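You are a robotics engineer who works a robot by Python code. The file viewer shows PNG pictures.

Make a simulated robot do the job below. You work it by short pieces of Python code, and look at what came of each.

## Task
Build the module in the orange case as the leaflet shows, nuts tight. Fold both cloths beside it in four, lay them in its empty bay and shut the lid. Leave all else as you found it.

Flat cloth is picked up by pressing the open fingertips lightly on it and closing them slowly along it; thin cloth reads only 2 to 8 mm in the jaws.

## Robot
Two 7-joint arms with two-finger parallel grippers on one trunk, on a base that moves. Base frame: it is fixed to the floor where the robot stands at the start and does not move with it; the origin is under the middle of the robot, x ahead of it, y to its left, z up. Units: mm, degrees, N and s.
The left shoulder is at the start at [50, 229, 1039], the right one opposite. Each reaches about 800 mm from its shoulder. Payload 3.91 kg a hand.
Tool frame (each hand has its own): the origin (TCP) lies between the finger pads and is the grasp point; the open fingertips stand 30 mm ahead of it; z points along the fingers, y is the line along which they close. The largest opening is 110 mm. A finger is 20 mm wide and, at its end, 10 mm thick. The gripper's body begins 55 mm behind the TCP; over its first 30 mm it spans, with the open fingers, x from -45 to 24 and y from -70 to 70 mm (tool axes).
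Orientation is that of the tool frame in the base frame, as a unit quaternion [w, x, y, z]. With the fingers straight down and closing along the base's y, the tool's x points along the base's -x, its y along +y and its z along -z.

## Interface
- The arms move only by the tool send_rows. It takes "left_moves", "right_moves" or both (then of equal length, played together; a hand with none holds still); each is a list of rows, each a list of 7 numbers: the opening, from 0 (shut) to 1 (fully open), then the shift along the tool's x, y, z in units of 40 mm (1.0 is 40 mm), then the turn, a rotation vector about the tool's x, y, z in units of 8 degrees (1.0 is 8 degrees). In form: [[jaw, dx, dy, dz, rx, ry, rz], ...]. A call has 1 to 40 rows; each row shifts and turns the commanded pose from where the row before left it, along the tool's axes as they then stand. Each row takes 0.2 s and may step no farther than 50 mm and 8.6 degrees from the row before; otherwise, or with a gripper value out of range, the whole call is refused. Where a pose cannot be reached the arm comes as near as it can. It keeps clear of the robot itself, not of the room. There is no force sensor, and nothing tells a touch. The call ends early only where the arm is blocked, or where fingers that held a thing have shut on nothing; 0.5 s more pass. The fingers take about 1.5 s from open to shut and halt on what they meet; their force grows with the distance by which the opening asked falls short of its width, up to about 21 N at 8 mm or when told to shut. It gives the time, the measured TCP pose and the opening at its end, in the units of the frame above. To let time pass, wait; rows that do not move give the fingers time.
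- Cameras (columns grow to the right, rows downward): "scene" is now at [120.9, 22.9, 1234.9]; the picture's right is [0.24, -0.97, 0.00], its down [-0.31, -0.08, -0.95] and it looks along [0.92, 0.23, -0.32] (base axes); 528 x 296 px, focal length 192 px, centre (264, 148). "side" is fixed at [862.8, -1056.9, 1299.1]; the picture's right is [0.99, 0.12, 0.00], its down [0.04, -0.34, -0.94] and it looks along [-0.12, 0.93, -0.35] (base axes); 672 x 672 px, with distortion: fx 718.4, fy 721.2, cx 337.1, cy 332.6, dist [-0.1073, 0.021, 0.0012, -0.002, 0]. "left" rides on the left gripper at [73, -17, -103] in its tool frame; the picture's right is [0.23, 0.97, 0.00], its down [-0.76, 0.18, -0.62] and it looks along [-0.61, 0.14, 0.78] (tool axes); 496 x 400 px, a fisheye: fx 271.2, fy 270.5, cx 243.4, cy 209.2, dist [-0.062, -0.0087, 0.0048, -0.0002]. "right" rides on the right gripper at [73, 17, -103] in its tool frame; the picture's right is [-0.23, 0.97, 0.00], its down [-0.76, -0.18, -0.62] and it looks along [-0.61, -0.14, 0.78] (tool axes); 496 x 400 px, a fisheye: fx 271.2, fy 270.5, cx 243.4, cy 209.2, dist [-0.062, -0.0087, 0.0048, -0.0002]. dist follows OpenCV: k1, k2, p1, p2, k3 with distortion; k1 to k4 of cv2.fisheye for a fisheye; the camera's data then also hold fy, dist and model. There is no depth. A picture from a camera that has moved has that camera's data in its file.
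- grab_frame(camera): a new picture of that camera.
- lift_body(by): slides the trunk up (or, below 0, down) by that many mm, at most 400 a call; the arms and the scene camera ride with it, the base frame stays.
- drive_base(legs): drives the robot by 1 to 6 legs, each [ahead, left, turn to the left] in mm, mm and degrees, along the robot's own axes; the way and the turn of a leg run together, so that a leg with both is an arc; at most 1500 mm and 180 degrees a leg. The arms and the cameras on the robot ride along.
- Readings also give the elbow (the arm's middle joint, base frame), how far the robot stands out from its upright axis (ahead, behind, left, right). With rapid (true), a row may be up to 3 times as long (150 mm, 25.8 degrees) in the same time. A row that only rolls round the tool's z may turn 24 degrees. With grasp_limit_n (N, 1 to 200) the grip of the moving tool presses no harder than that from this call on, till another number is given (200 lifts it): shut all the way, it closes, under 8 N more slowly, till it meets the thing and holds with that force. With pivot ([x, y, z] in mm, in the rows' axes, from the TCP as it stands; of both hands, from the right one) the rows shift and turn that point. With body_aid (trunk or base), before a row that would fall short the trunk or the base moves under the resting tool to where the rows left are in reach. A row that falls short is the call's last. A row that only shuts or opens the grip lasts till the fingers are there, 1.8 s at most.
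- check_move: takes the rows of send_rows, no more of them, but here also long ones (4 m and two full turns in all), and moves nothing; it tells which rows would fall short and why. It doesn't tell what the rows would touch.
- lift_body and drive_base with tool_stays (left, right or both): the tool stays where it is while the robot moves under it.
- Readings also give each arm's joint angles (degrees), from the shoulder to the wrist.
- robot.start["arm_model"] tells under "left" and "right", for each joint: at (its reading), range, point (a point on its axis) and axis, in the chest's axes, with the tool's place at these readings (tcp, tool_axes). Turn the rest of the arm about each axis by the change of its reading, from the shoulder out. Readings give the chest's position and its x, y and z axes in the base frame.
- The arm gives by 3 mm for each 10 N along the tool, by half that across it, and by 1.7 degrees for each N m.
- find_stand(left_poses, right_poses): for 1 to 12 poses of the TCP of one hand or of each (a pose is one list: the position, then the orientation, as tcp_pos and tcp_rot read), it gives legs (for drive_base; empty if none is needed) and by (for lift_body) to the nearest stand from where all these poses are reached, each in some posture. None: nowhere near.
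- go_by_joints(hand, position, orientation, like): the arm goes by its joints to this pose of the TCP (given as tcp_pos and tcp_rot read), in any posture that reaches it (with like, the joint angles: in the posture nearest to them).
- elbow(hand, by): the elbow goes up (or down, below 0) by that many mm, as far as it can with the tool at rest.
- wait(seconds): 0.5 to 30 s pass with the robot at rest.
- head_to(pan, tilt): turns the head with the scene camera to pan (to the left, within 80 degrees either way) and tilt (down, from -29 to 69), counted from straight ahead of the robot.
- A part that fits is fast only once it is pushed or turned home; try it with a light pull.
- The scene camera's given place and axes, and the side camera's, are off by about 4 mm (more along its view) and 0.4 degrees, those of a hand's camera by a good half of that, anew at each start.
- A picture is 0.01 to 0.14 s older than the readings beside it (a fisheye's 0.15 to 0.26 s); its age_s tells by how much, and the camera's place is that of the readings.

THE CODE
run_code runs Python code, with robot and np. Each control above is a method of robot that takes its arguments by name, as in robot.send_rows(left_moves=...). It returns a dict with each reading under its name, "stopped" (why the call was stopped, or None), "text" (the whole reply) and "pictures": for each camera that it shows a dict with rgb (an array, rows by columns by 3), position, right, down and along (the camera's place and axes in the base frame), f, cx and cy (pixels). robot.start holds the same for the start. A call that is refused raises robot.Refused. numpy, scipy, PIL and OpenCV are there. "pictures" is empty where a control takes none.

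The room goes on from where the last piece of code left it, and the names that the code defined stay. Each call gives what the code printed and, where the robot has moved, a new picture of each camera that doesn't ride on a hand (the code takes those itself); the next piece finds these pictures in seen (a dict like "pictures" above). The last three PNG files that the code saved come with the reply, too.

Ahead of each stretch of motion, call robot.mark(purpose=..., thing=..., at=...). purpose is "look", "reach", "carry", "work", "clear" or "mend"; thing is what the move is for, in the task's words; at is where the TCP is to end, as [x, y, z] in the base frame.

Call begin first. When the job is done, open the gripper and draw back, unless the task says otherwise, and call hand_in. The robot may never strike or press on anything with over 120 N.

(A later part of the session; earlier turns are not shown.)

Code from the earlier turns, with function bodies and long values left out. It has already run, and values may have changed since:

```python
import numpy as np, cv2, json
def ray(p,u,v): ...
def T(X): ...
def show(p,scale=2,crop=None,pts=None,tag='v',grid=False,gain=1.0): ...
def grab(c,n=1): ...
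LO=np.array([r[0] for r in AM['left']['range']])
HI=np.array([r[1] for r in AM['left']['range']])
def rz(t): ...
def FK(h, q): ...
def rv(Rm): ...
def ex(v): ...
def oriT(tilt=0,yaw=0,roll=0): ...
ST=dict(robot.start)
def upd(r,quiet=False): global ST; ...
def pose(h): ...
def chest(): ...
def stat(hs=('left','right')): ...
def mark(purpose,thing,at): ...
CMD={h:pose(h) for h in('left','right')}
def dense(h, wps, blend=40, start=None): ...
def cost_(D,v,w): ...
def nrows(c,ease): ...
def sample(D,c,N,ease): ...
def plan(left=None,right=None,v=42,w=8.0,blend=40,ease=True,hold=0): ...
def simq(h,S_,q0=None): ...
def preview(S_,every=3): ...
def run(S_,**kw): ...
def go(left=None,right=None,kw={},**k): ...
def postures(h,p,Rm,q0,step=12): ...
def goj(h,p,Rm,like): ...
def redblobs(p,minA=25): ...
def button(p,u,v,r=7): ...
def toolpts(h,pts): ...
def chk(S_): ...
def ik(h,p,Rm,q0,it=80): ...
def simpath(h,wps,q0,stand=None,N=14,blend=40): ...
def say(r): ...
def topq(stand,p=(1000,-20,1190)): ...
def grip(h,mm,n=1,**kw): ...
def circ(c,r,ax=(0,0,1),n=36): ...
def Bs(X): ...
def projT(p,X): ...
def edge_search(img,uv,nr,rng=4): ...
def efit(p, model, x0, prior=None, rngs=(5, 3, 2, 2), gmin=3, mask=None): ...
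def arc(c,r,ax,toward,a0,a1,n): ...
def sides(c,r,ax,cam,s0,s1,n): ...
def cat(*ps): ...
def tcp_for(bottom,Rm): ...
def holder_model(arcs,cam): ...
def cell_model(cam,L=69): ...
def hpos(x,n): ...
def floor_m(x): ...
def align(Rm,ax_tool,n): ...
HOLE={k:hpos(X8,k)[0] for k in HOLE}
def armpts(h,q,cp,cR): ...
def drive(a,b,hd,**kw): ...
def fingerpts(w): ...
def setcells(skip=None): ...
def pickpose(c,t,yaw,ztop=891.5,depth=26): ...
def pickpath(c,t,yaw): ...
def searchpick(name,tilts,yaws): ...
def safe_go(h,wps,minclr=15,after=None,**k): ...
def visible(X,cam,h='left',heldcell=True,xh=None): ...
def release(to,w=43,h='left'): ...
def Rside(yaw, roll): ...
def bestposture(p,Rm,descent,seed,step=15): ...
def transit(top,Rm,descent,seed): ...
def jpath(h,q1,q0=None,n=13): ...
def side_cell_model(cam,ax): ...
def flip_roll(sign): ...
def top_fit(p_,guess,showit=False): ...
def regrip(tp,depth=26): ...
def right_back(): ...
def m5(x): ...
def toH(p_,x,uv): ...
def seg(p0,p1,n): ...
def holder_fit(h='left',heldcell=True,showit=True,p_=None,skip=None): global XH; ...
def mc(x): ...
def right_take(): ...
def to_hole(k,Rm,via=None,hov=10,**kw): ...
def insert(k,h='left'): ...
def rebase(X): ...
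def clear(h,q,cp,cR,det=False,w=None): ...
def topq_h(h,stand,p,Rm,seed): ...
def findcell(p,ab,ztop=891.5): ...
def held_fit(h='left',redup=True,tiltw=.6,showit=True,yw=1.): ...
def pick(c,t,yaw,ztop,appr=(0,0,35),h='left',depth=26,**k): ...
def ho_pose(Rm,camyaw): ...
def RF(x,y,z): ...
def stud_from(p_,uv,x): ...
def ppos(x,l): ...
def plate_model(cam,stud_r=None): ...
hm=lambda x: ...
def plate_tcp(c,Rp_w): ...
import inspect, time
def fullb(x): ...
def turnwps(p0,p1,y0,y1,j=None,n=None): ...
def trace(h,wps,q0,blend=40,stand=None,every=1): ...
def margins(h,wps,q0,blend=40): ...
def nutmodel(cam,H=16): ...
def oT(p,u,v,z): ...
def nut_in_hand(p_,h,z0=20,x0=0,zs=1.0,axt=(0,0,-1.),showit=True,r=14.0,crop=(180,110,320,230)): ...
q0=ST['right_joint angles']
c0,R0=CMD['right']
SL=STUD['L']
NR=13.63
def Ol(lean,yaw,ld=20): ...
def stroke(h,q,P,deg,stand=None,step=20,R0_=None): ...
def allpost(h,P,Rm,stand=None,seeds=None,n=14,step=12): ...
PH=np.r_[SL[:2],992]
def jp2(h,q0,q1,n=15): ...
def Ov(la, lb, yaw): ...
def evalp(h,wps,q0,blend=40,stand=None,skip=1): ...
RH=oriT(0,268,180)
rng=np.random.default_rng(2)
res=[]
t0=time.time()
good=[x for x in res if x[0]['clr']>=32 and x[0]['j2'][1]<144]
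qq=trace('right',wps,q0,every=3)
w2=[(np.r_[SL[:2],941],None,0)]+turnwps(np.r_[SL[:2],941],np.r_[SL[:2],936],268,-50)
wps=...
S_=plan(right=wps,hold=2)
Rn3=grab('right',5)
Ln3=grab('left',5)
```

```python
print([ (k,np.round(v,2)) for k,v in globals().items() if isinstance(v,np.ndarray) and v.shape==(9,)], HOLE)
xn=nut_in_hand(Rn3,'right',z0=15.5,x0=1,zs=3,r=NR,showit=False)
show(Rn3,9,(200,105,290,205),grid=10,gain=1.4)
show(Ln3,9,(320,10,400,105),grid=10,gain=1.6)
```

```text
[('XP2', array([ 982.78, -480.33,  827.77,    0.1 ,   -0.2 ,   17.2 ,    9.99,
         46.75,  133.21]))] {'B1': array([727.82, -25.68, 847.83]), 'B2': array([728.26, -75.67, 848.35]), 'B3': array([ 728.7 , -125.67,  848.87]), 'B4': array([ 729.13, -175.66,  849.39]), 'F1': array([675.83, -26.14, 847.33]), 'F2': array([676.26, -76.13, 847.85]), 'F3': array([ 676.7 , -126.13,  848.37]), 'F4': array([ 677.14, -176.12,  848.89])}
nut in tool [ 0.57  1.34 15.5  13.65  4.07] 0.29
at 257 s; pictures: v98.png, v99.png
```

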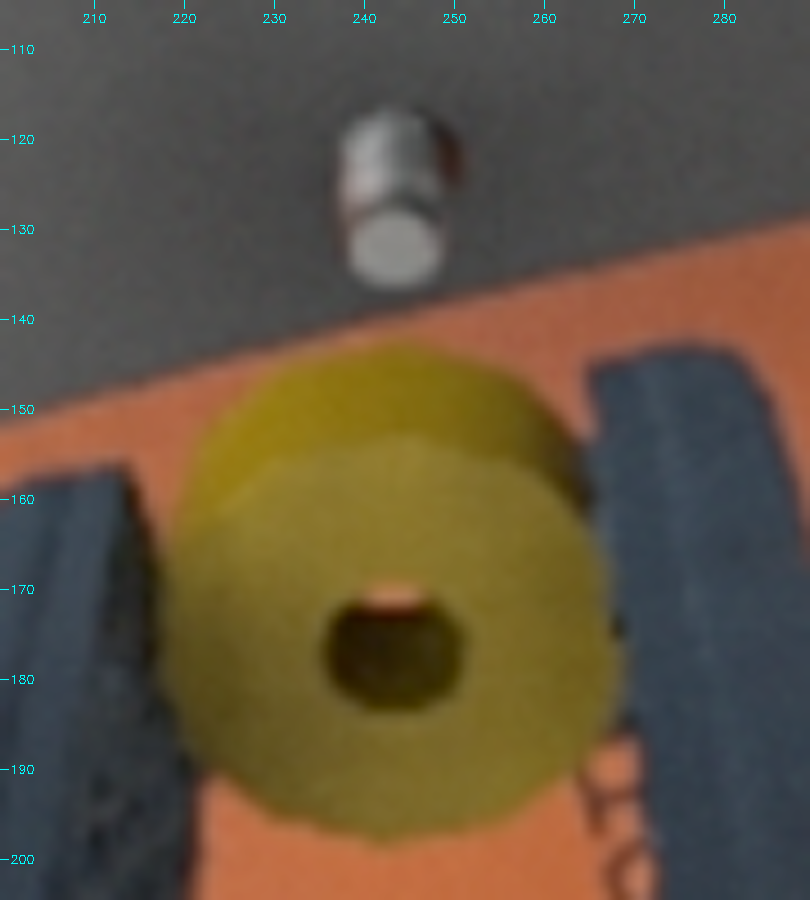

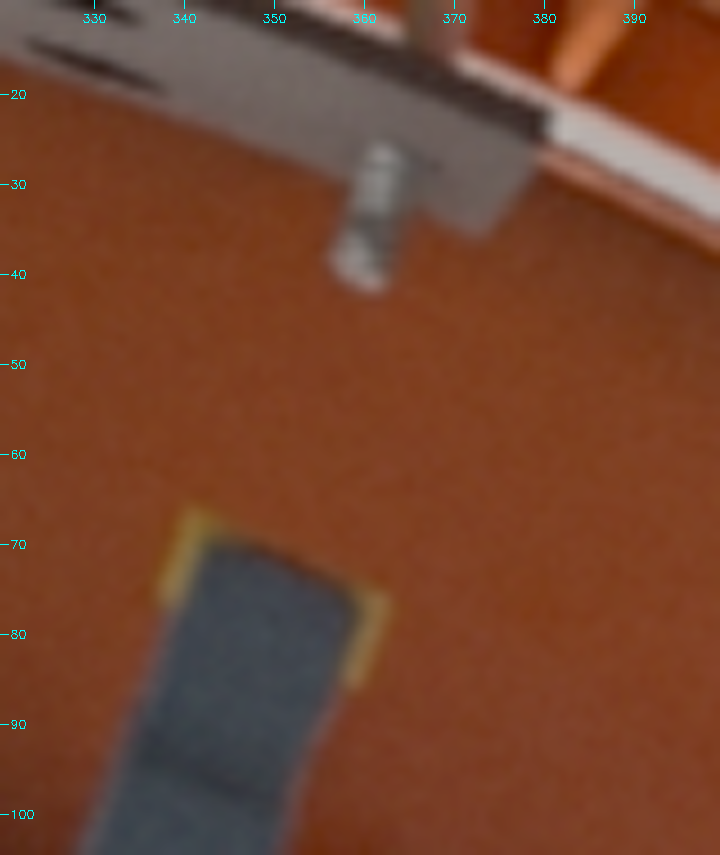

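```python
p,Rm=pose('right')
print((T(Rn3['position'])-p)@Rm, T(np.array(Rn3['along']))@Rm*100, T(np.array(Rn3['right']))@Rm*100)
o,d=ray(Rn3,243.3,176.7); o=(T(o)-p)@Rm; d=T(d)@Rm; print(o+d*(15.5-o[2])/d[2])
xn=nut_in_hand(Rn3,'right',z0=15.5,x0=1,zs=3,r=NR,showit=True)
```

```text
[  72.12   18.39 -103.93] [-60.5  -14.3   78.32] [-22.66  97.39   0.27]
[ 0.78  1.41 15.5 ]
nut in tool [ 0.57  1.34 15.5  13.65  4.07] 0.29
at 257 s; pictures: v100.png
```

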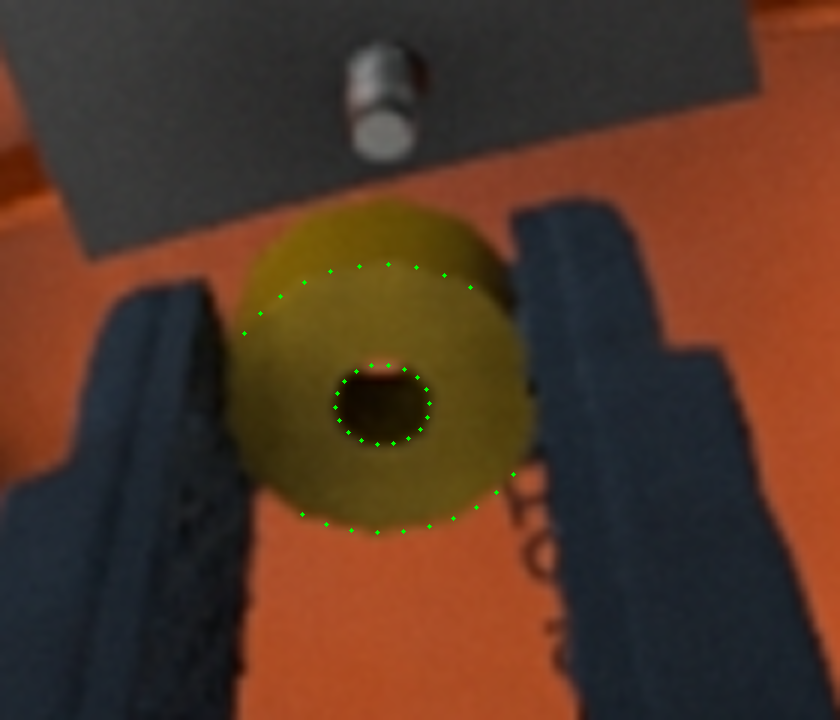

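```python
def camtool(p_,h):
    # tool pose implied by the picture's own told camera pose
    s=-1 if h=='left' else 1
    Cw=np.array([T(np.array(p_[k])) for k in('right','down','along')]).T
    return Cw@CAMR[h].T, T(p_['position'])-Cw@CAMR[h].T@np.array([73,17*s,-103.])
def _cr(s):
    al=np.array([-73,-17*s,93.5]); al/=np.linalg.norm(al); r=np.array([-17*s,73,0.]); r/=np.linalg.norm(r); return np.array([r,np.cross(al,r),al]).T
CAMR={'right':_cr(1),'left':_cr(-1)}; print(CAMR['right'].T)
Rt,pt=camtool(Rn3,'right'); print(pt,np.degrees(rv(Rt@RH.T)), pose('right')[0],np.degrees(rv(pose('right')[1]@RH.T)))
HL={k:np.array([26 if k[0]=='B' else -26, 75-50*(int(k[1])-1),0.]) for k in HOLE}
def plate2(cam,keys,end):
    def m(x):
        Rm=ex(np.radians(x[3:6])); n=Rm[:,2]; ps=[arc(ppos(x,HL[k]),9.99,n,cam,0,340,18) for k in keys]
        for a,b,n_ in(([42,end*133.21,0],[8,end*133.21,0],6),([-42,end*133.21,0],[-8,end*133.21,0],6),([46.75,end*130,0],[46.75,end*30,0],10),([-46.75,end*130,0],[-46.75,end*30,0],10)):
            X,Tn=seg(a,b,n_); ps.append((ppos(x,X),Tn@Rm.T))
        return cat(*ps)
    return m
cam=T(Rn3['position']); m=plate2(cam,['B1','F1','B2'],1)
x=np.array([698.2,-102,902.5,-.3,-.5,.3])
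x,e,tg=efit(Rn3,m,x,rngs=(5,4,3,2,1.5)); print(x,e); XPL=x
show(Rn3,4,(130,0,330,170),pts=projT(Rn3,m(x)[0]))
for hS in(17,18,19):
    zt=ppos(x,[0,119.4,hS])[2]; S=oT(Rn3,243.3,131.9,zt); N=oT(Rn3,243.3,176.7,cam[2]-118.5); print(hS,'stud',S,'plate hole',ppos(x,[0,119.4,0]),'nut',N,'shift',S-N)
cl=T(Ln3['position'])
dS=T(ray(Ln3,359.5,39.3)[1]); dN=T(ray(Ln3,349.9,76.1)[1]); az=lambda d:np.degrees(np.arctan2(d[1],d[0]))
D=np.linalg.norm((SL-cl)[:2]); print('left cam: az',az(dS),az(dN),'stud left of nut by',np.radians(az(dS)-az(dN))*D,'dz',D*(dN[2]/np.hypot(*dN[:2])-dS[2]/np.hypot(*dS[:2])))
```

```text
[[-0.23  0.97  0.  ]
 [-0.76 -0.18 -0.63]
 [-0.61 -0.14  0.78]]
[696.56  20.58 992.59] [-0.26  0.24 -0.32] [697.79  20.2  992.  ] [ 0.04  0.32 -0.34]
[694.67 -99.96 908.08  -4.59  -1.07   0.05] 0.42
17 stud [695.97  19.02 915.46] plate hole [694.66  19.05 898.52] nut [696.1  18.9 977.5] shift [ -0.13   0.12 -62.04]
18 stud [695.87  18.64 916.46] plate hole [694.66  19.05 898.52] nut [696.1  18.9 977.5] shift [ -0.24  -0.27 -61.04]
19 stud [695.76  18.25 917.46] plate hole [694.66  19.05 898.52] nut [696.1  18.9 977.5] shift [ -0.34  -0.66 -60.04]
left cam: az 0.9982753826898405 1.4910357585451737 stud left of nut by -2.709820667389167 dz 48.567429615757966
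at 257 s; pictures: v101.png
```

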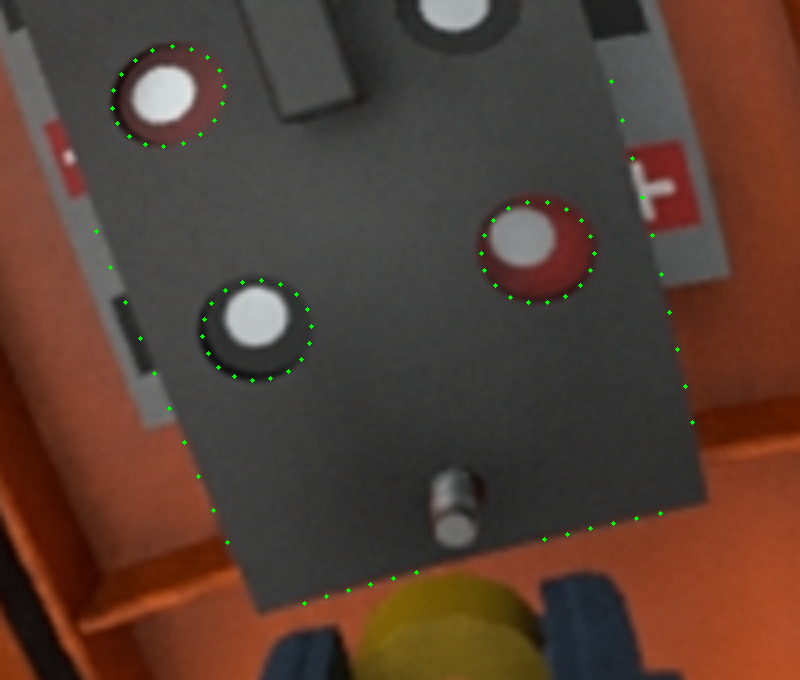

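```python
x=np.array([695,-102.5,903.5,-.3,-.5,.3])
x,e,tg=efit(Rn3,m,x,prior=lambda x:(x[3:5]-[-.3,-.5])*6,rngs=(3,2,1.5,1.2)); print(x,e); XPL=x
show(Rn3,4,(130,0,330,170),pts=projT(Rn3,m(x)[0]))
for hS in(17,18,19):
    zt=ppos(x,[0,119.4,hS])[2]; S=oT(Rn3,243.3,131.9,zt); N=oT(Rn3,243.3,176.7,cam[2]-118.5); print(hS,'stud',S,'plate hole',ppos(x,[0,119.4,0]),'nut',N,'shift',S-N)
```

```text
[ 695.33 -101.24  900.78   -0.33   -0.5     0.32] 0.24
17 stud [695.8   18.39 917.09] plate hole [694.66  18.15 900.09] nut [696.1  18.9 977.5] shift [ -0.3   -0.51 -60.41]
18 stud [695.7   18.   918.09] plate hole [694.66  18.15 900.09] nut [696.1  18.9 977.5] shift [ -0.41  -0.9  -59.41]
19 stud [695.59  17.61 919.09] plate hole [694.66  18.15 900.09] nut [696.1  18.9 977.5] shift [ -0.51  -1.29 -58.41]
at 257 s; pictures: v102.png
```

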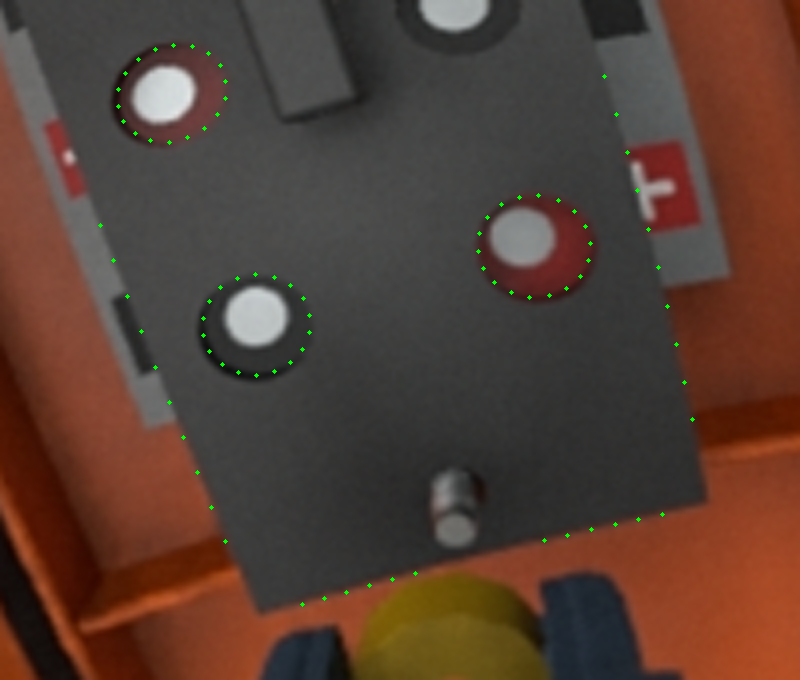

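```python
mark('carry','nut',np.r_[SL[:2],956])
r=upd(robot.lift_body(by=-36)); 
for h in CMD: CMD[h]=(CMD[h][0]-[0,0,36],CMD[h][1])
stat()
Rn4=grab('right',5); Ln4=grab('left',5)
show(Rn4,6,(170,90,320,210),grid=10,gain=1.4); show(Ln4,10,(325,25,400,115),grid=10,gain=1.6)
```

```text
t 258.2 chest [ 318.3  -426.38 1204.1 ] hd 82.9 out [540.0, 300.0, 370.0, 520.0]
left [484.09  -0.44 999.  ] w 56.2 z [ 93. -37.  -0.] x [  -0.    0. -100.] q [  74.   17. -105.   74.   12.   48.   59.] elb [  60.  -53. 1117.] clr 160 ('table', 38)
right [697.37  20.19 956.1 ] w 25.9 z [  -1.   -0. -100.] x [  -4. -100.    0.] q [ -64.  133.   41.   92.  -71.   61. -153.] elb [ 793. -228. 1286.] clr 21 ('studL', 'finger')
at 258 s; pictures: scene, side, v103.png, v104.png
```

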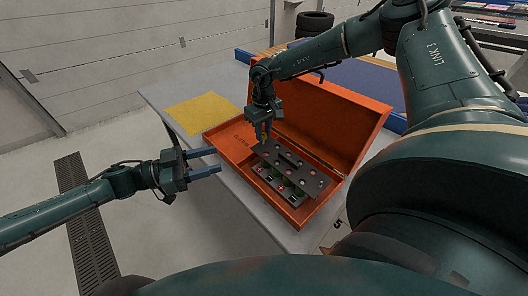

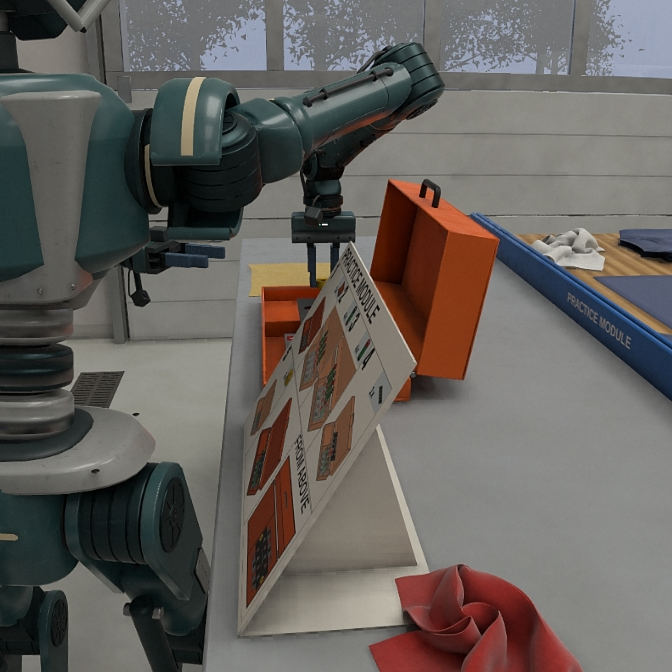

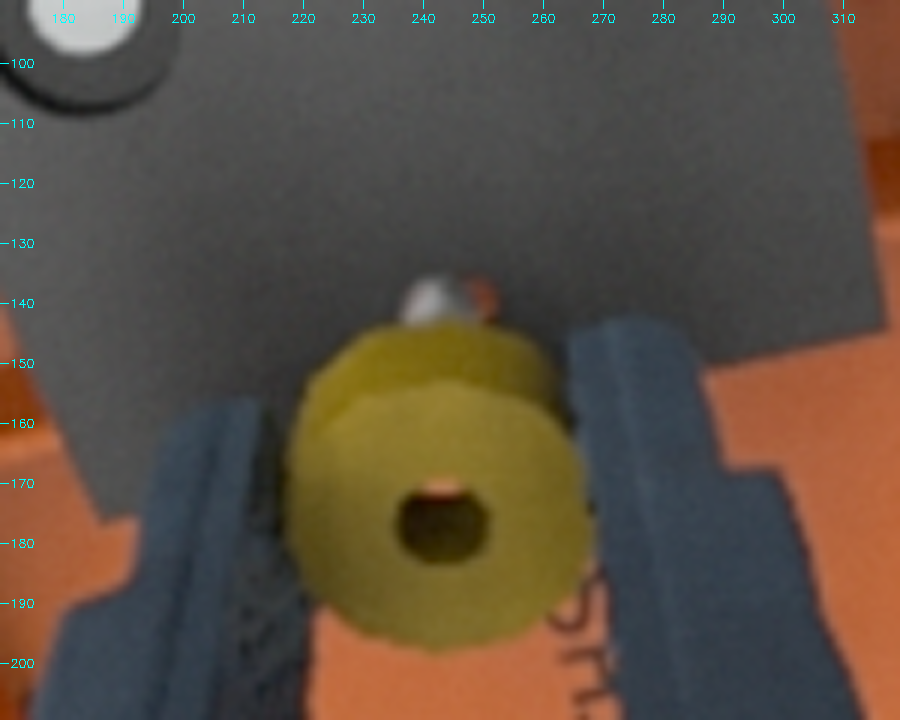

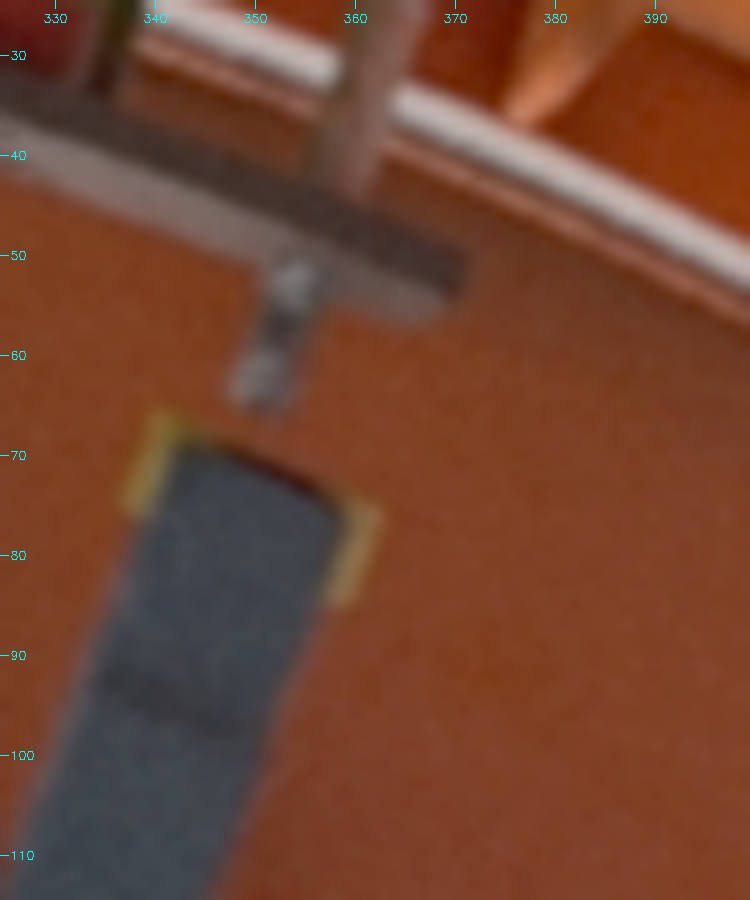

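```python
c0,R0=CMD['right']; print(c0)
t1=c0+[-0.2,-2.9,-2.5]; t2=t1+[0,0,-8]
mark('carry','nut',t2)
go(right=[(t1,R0,0),(t2,R0,0)],v=2.5,blend=1,hold=2)
p,Rm=pose('right'); print(p,p-t2,np.degrees(rv(Rm@R0.T)),ST['right_width'])
Rn5=grab('right',5); Ln5=grab('left',5)
show(Rn5,6,(170,90,320,210),grid=10,gain=1.4); show(Ln5,10,(325,25,400,115),grid=10,gain=1.6)
```

```text
[697.5  19.4 956. ]
[696.76  17.46 944.8 ] [-0.54  0.96 -0.7 ] [-0.16  0.02  0.08] 25.2
at 260 s; pictures: scene, side, v105.png, v106.png
```

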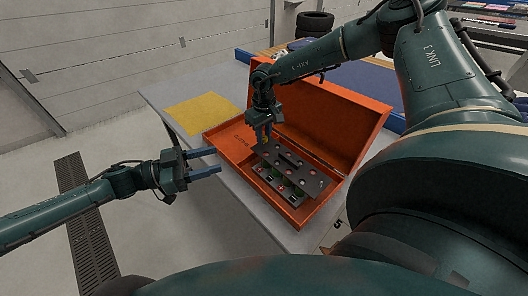

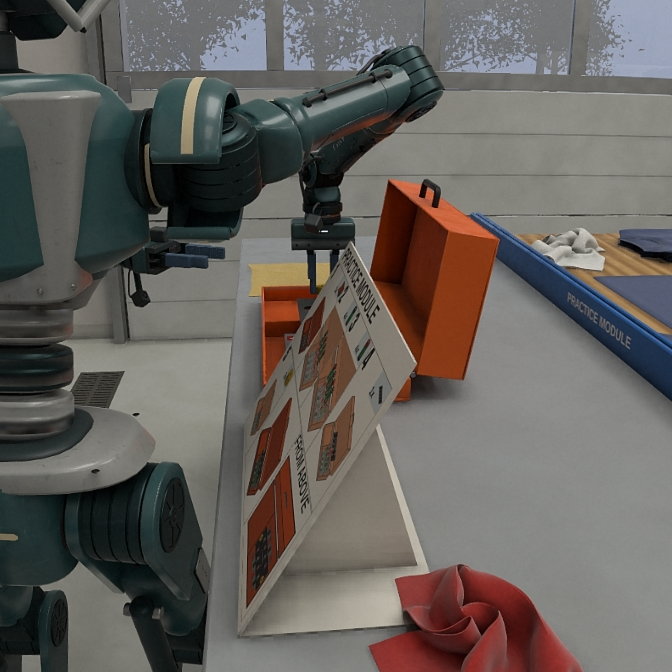

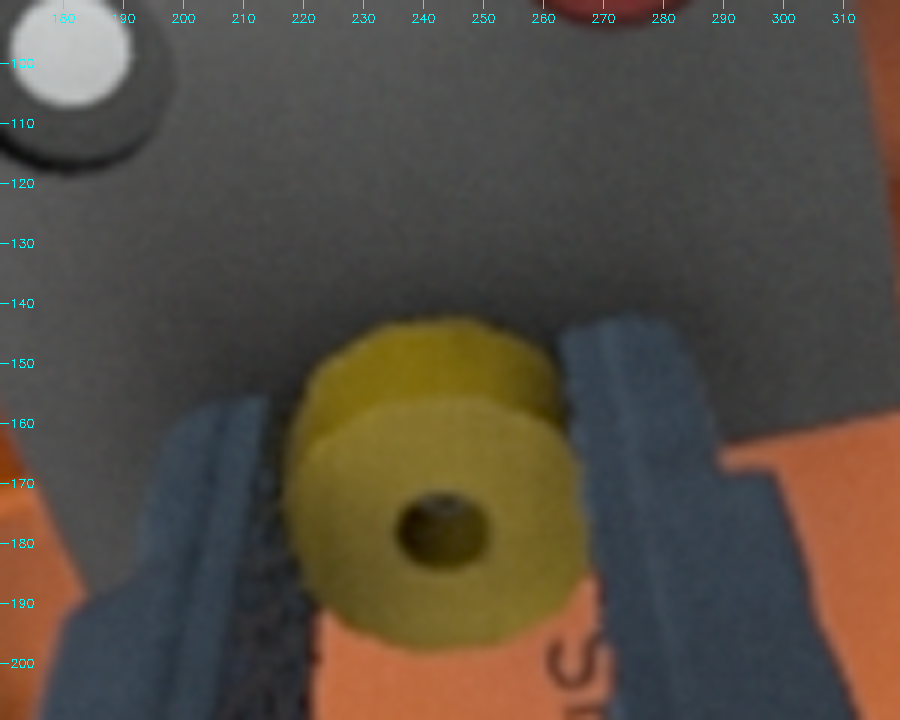

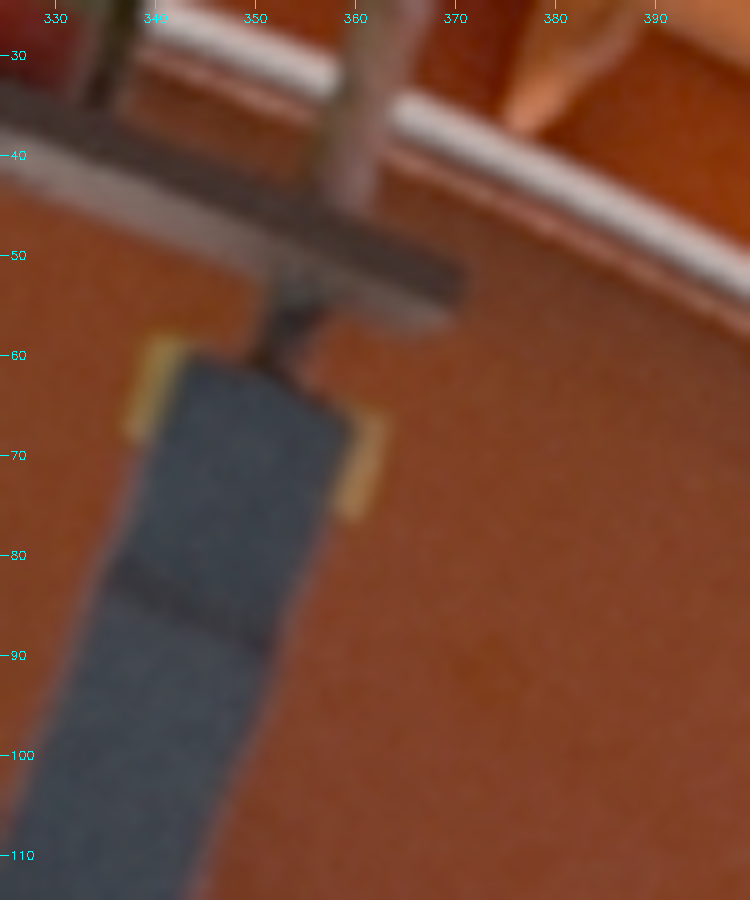

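```python
c0,R0=CMD['right']
t2=c0+[0,-0.4,-4]
go(right=[(t2,R0,0)],v=2,blend=1,hold=2)
p,Rm=pose('right'); print(p,p-t2,np.degrees(rv(Rm@R0.T)),ST['right_width'])
Rn6=grab('right',5); Ln6=grab('left',5); print(camtool(Rn6,'right')[1],camtool(Rn5,'right')[1],camtool(Rn4,'right')[1])
show(Rn6,6,(170,90,320,210),grid=10,gain=1.4); show(Ln6,10,(325,25,400,115),grid=10,gain=1.6)
```

```text
right off by [-0.33  1.41  0.4 ] 0.2 deg
[696.97  17.51 941.9 ] [-0.33  1.41  0.4 ] [0.02 0.16 0.08] 25.2
[695.84  17.8  942.57] [695.76  17.97 945.56] [696.41  20.69 956.86]
at 262 s; pictures: scene, side, v107.png, v108.png
```

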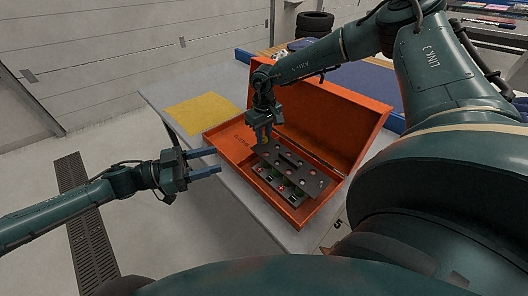

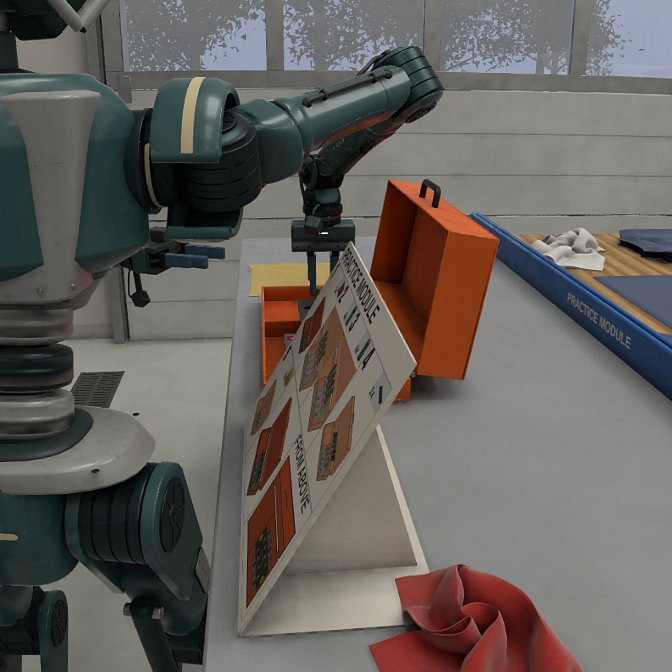

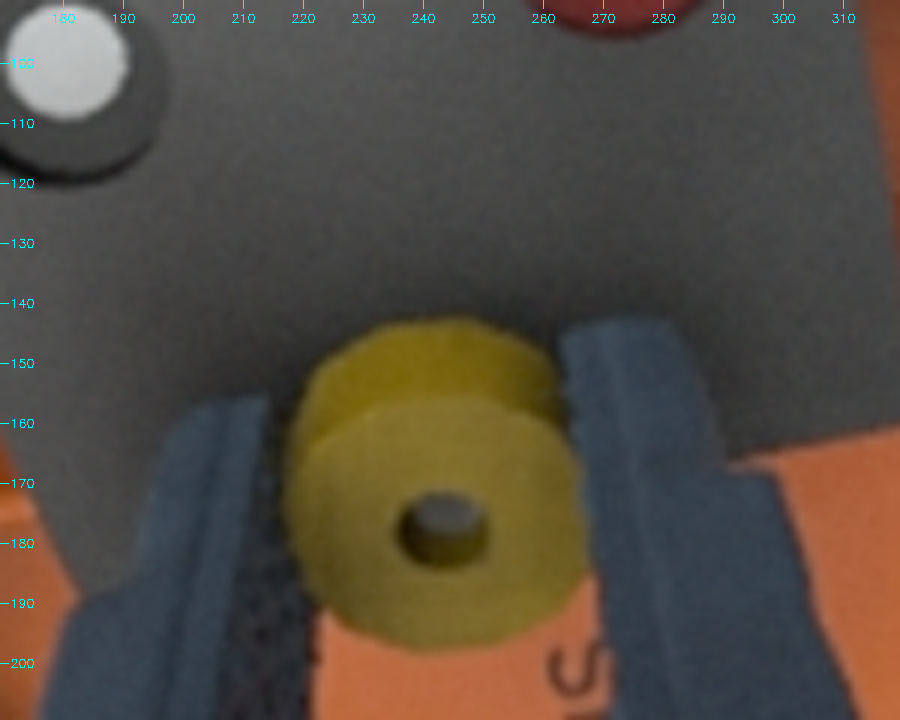

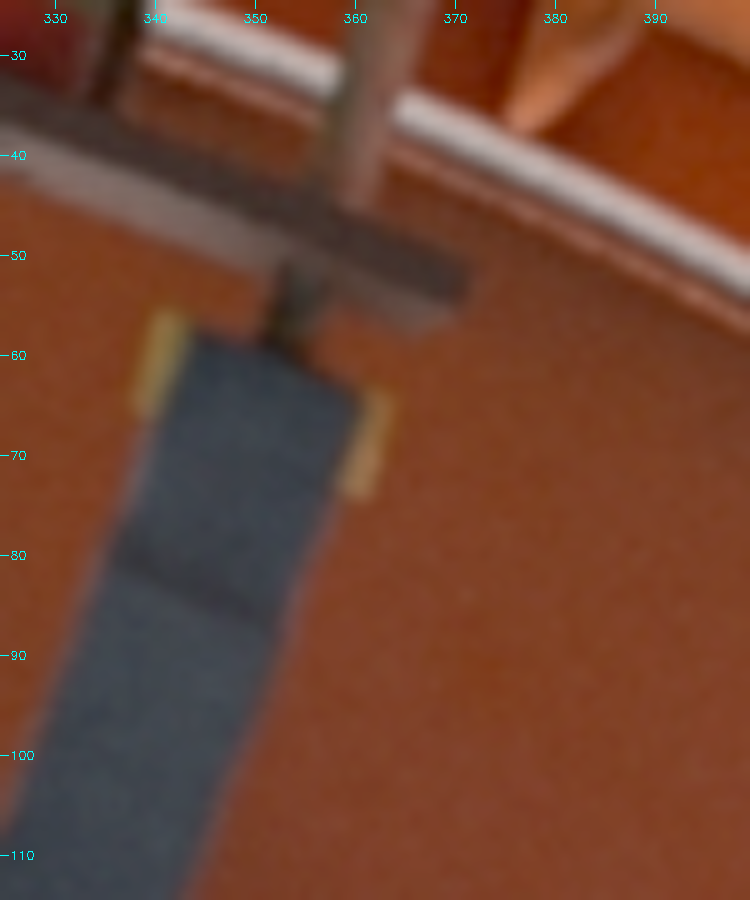

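```python
def screw(h,deg,dz,jaw=0,piv=(0,0,0),step=16,hold=2,shift=(0,0,0),kw={}):
    c0,R0=CMD[h]; P=c0+R0@np.array(piv,float); n=max(2,int(np.ceil(abs(deg)/step))+1)
    w=np.ones(n); w[0]=w[-1]=.5; s=np.cumsum(w)/w.sum(); rows=[]
    for t in s:
        Z=rz(np.radians(-deg*t)); rows.append((P+Z@(c0-P)+np.array([0,0,dz*t])+np.array(shift)*t,Z@R0,jaw))
    return {h:rows+[rows[-1]]*hold}
mark('work','nut',CMD['right'][0]-[0,0,3])
S_=screw('right',120,-3,piv=(-.5,0,0),step=8,shift=(0,.4,0))
r=run(S_); stat(['right']); print(CMD['right'][0])
Rn7=grab('right',5); Ln7=grab('left',5); print(camtool(Rn7,'right')[1])
show(Rn7,6,(170,90,320,210),grid=10,gain=1.4); show(Ln7,10,(325,25,400,115),grid=10,gain=1.6)
```

```text
t 265.2 chest [ 318.25 -426.17 1203.8 ] hd 82.9 out [560.0, 300.0, 370.0, 490.0]
right [696.33  18.27 938.7 ] w 25.2 z [  -0.   -0. -100.] x [-85.  53.  -0.] q [-59. 141.  26.  92. -61.  50. -36.] elb [ 766. -209. 1314.] clr 16 ('plate', 'finger')
[696.89  17.26 938.5 ]
[695.05  19.37 939.67]
at 265 s; pictures: scene, side, v109.png, v110.png
```

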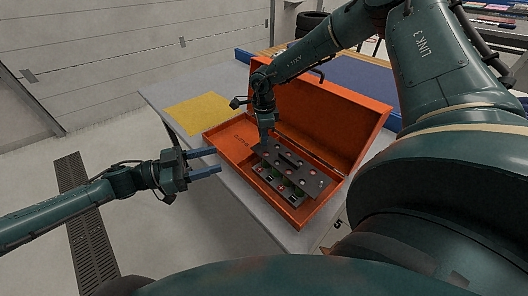

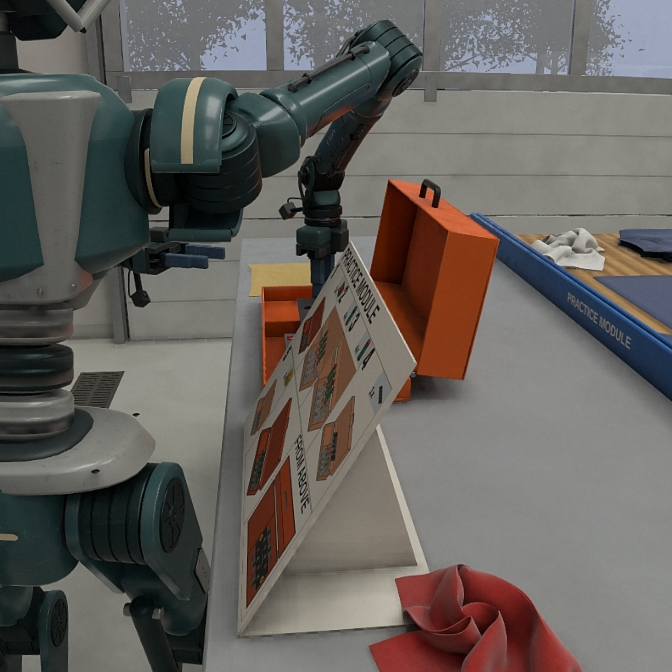

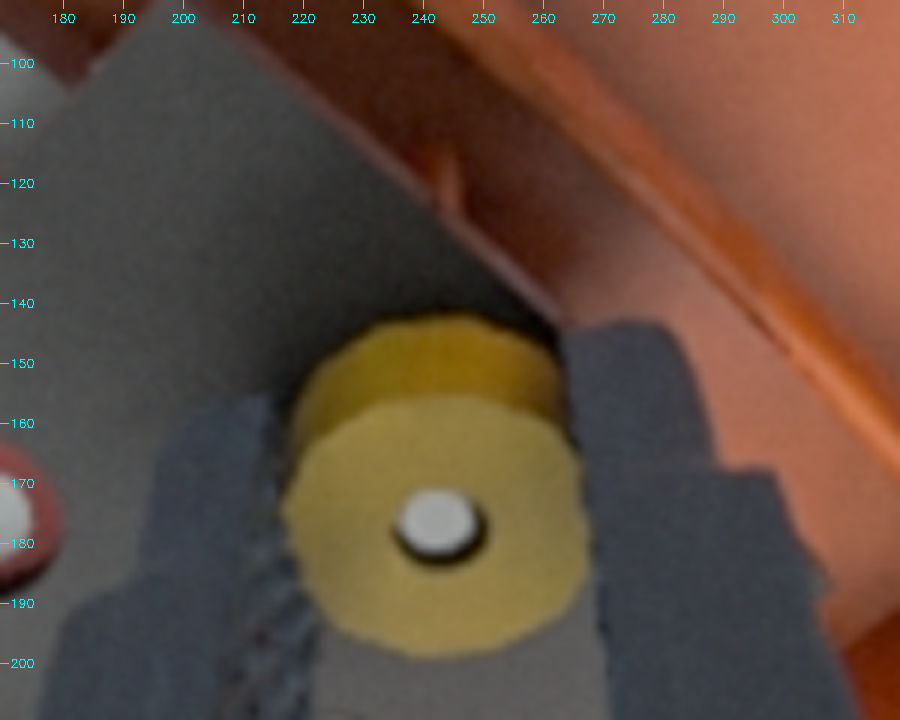

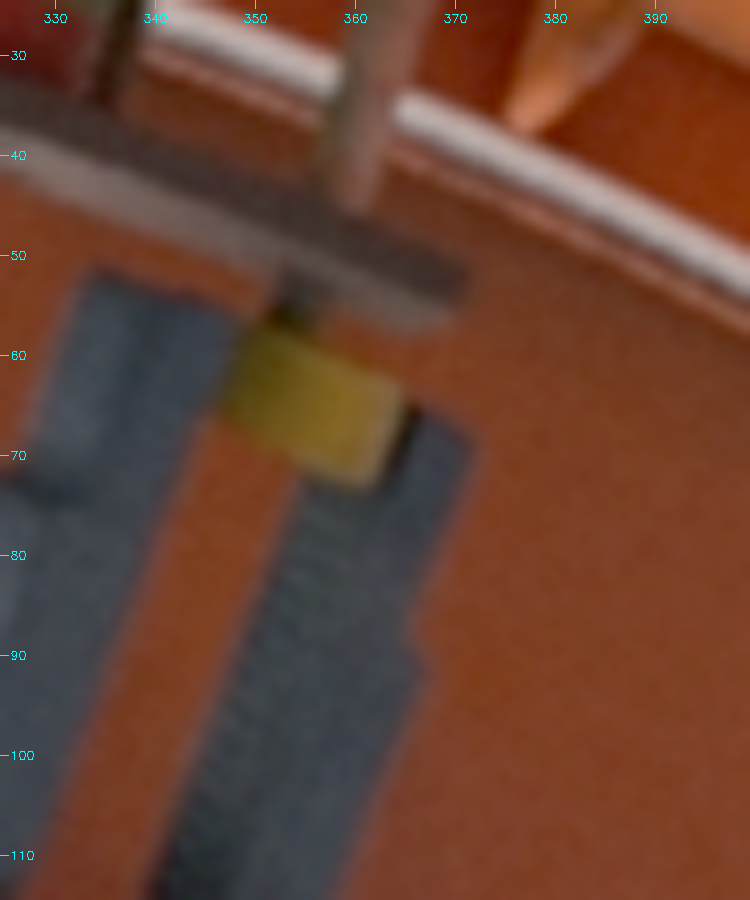

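```python
S_=screw('right',60,-5,piv=(-.5,0,0),step=8,shift=(0,0,0))
r=run(S_); stat(['right']); print(CMD['right'][0])
Rn8=grab('right',5); Ln8=grab('left',5); print(camtool(Rn8,'right')[1])
show(Rn8,6,(170,90,320,210),grid=10,gain=1.4); show(Ln8,10,(325,25,400,115),grid=10,gain=1.6)
```

```text
right off by [-0.77  0.92  2.3 ] 0.3 deg
t 267.6 chest [ 317.8  -426.78 1202.9 ] hd 82.9 out [590.0, 300.0, 370.0, 490.0]
right [696.57  18.42 935.8 ] w 25.2 z [  -0.   -0. -100.] x [  4. 100.  -0.] q [-60. 141.  27.  91. -61.  51.  24.] elb [ 767. -208. 1309.] clr 12 ('plate', 'finger')
[697.33  17.5  933.5 ]
[695.64  19.54 936.57]
at 268 s; pictures: scene, side, v111.png, v112.png
```

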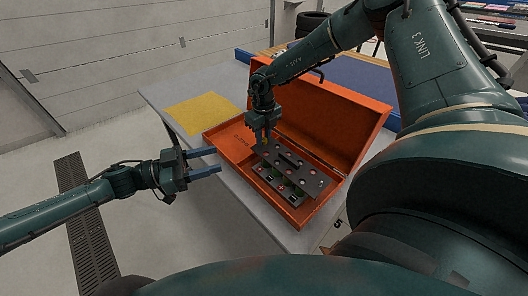

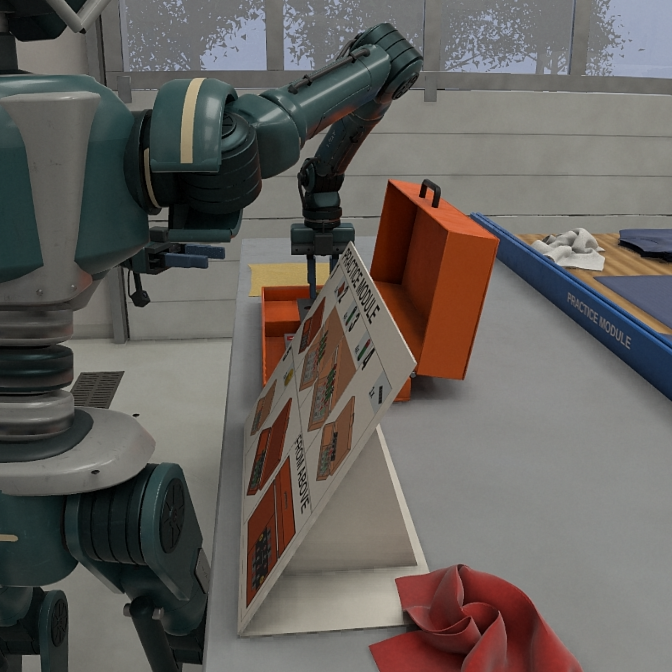

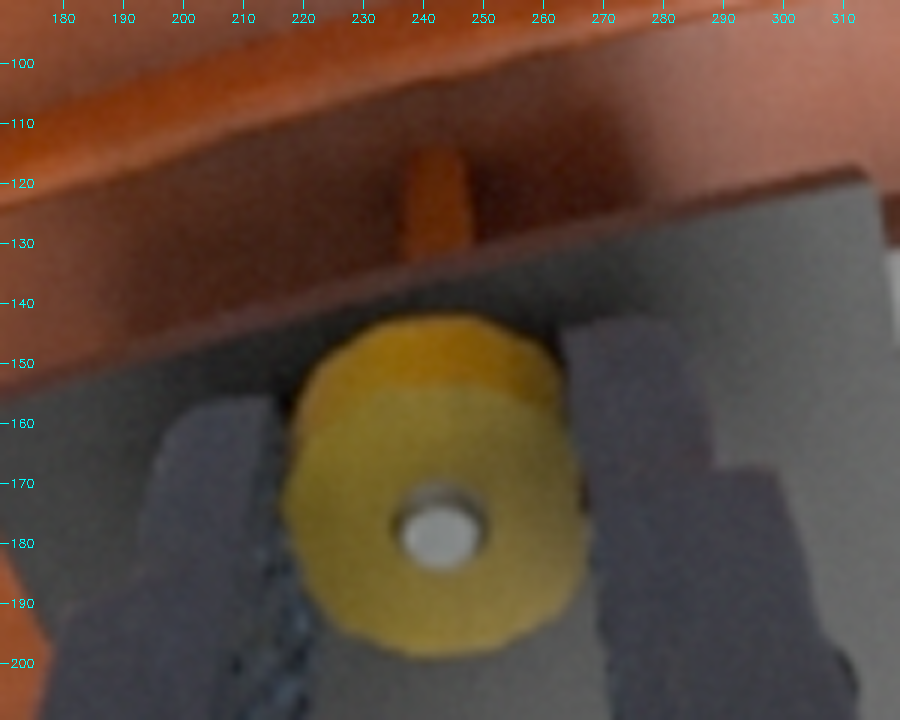

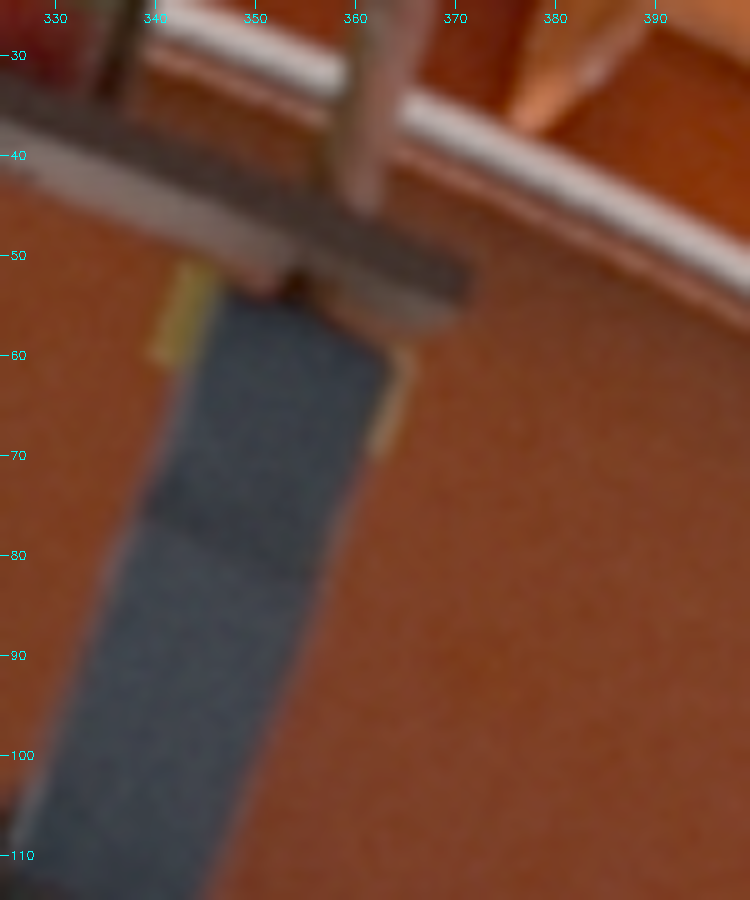

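```python
stat(['right'])
mark('work','nut',CMD['right'][0])
S_=screw('right',140,-0.5,piv=(-.8,0,0),step=12)
r=run(S_); stat(['right']); print(CMD['right'][0])
Rn9=grab('right',5); Ln9=grab('left',5); print(camtool(Rn9,'right')[1])
show(Rn9,6,(170,90,320,210),grid=10,gain=1.4); show(Ln9,10,(325,25,400,115),grid=10,gain=1.6)
```

```text
t 267.6 chest [ 317.8  -426.78 1202.9 ] hd 82.9 out [590.0, 300.0, 370.0, 490.0]
right [696.57  18.42 935.8 ] w 25.2 z [  -0.   -0. -100.] x [  4. 100.  -0.] q [-60. 141.  27.  91. -61.  51.  24.] elb [ 767. -208. 1309.] clr 12 ('plate', 'finger')
right off by [-0.79  1.13  2.1 ] 0.4 deg
t 270.7 chest [ 317.89 -426.39 1204.4 ] hd 82.9 out [550.0, 300.0, 370.0, 480.0]
right [697.01  17.19 935.1 ] w 25.2 z [  -0.    0. -100.] x [ 61. -79.  -0.] q [-58. 144.  22.  92. -56.  47. 161.] elb [ 756. -202. 1322.] clr 12 ('plate', 'finger')
[697.8   16.07 933.  ]
[696.04  17.63 935.6 ]
at 271 s; pictures: scene, side, v113.png, v114.png
```

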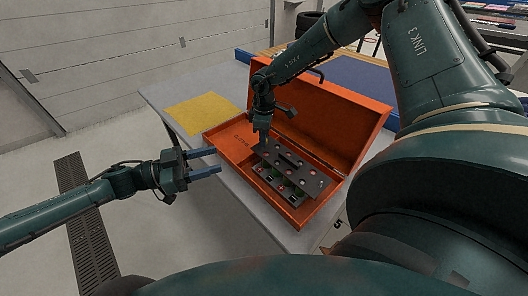

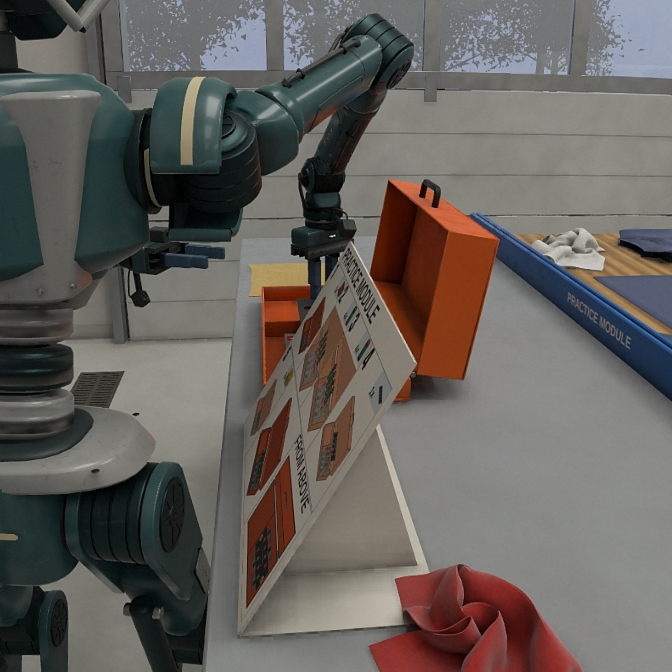

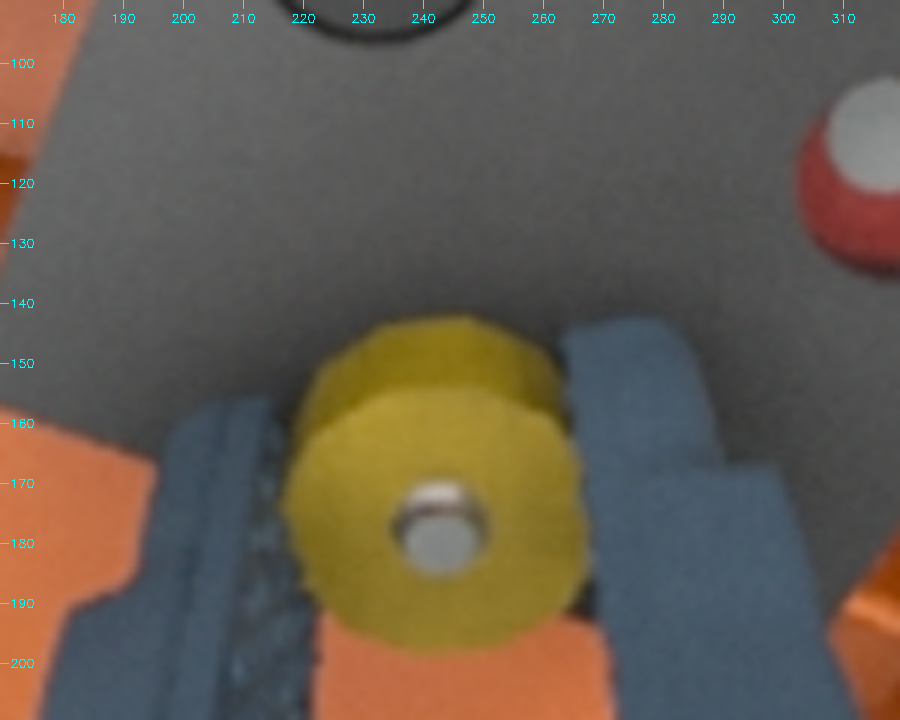

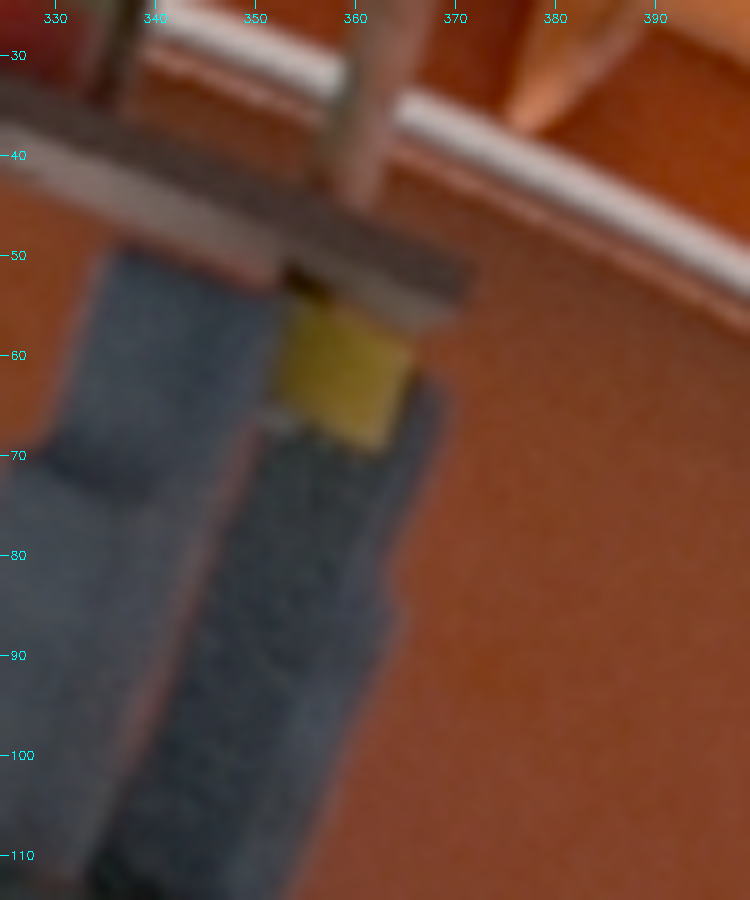

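```python
def rewind(h,deg,dz,piv=(0,0,0),w=42,step=22):
    c0,R0=CMD[h]; P=c0+R0@np.array(piv,float)
    run({h:[(c0+[0,0,dz],R0,w)]*2})
    S_=screw(h,-deg,0,jaw=w,step=step,hold=0,shift=P-c0); run(S_)
    grip(h,0,1)
mark('work','nut',CMD['right'][0])
rewind('right',300,1.0,piv=(-.8,0,0))
stat(['right']); Ra=grab('right',5); print(camtool(Ra,'right')[1],CMD['right'][0])
S_=screw('right',300,-2,step=16)
r=run(S_); stat(['right']); print(CMD['right'][0], np.degrees(rv(pose('right')[1]@CMD['right'][1].T)))
Rb=grab('right',5); Lb=grab('left',5); print(camtool(Rb,'right')[1])
show(Ra,6,(190,120,300,210),grid=10,gain=1.4);show(Rb,6,(190,120,300,210),grid=10,gain=1.4); show(Lb,10,(325,25,400,95),grid=10,gain=1.6)
```

```text
right off by [-1.05  1.28  0.7 ] 0.4 deg
right width 26.6
t 276.2 chest [ 318.17 -426.05 1203.1 ] hd 82.9 out [540.0, 300.0, 370.0, 520.0]
right [696.26  17.98 934.7 ] w 26.6 z [  -1.    0. -100.] x [-37. -93.   0.] q [ -66.  134.   39.   92.  -71.   57. -133.] elb [ 791. -222. 1280.] clr 11 ('plate', 'finger')
[695.16  18.59 935.33] [697.31  16.7  934.  ]
right off by [-0.82  0.92  1.  ] 0.4 deg
t 280.7 chest [ 318.03 -426.22 1203.4 ] hd 82.9 out [550.0, 300.0, 370.0, 480.0]
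right [696.49  17.62 933.  ] w 26.6 z [  -0.   -1. -100.] x [ 61. -79.   0.] q [-59. 144.  22.  91. -56.  47. 161.] elb [ 755. -201. 1320.] clr 10 ('plate', 'finger')
[697.31  16.7  932.  ] [-0.29  0.18 -0.13]
[695.67  18.08 933.54]
at 281 s; pictures: scene, side, v115.png, v116.png, v117.png
```

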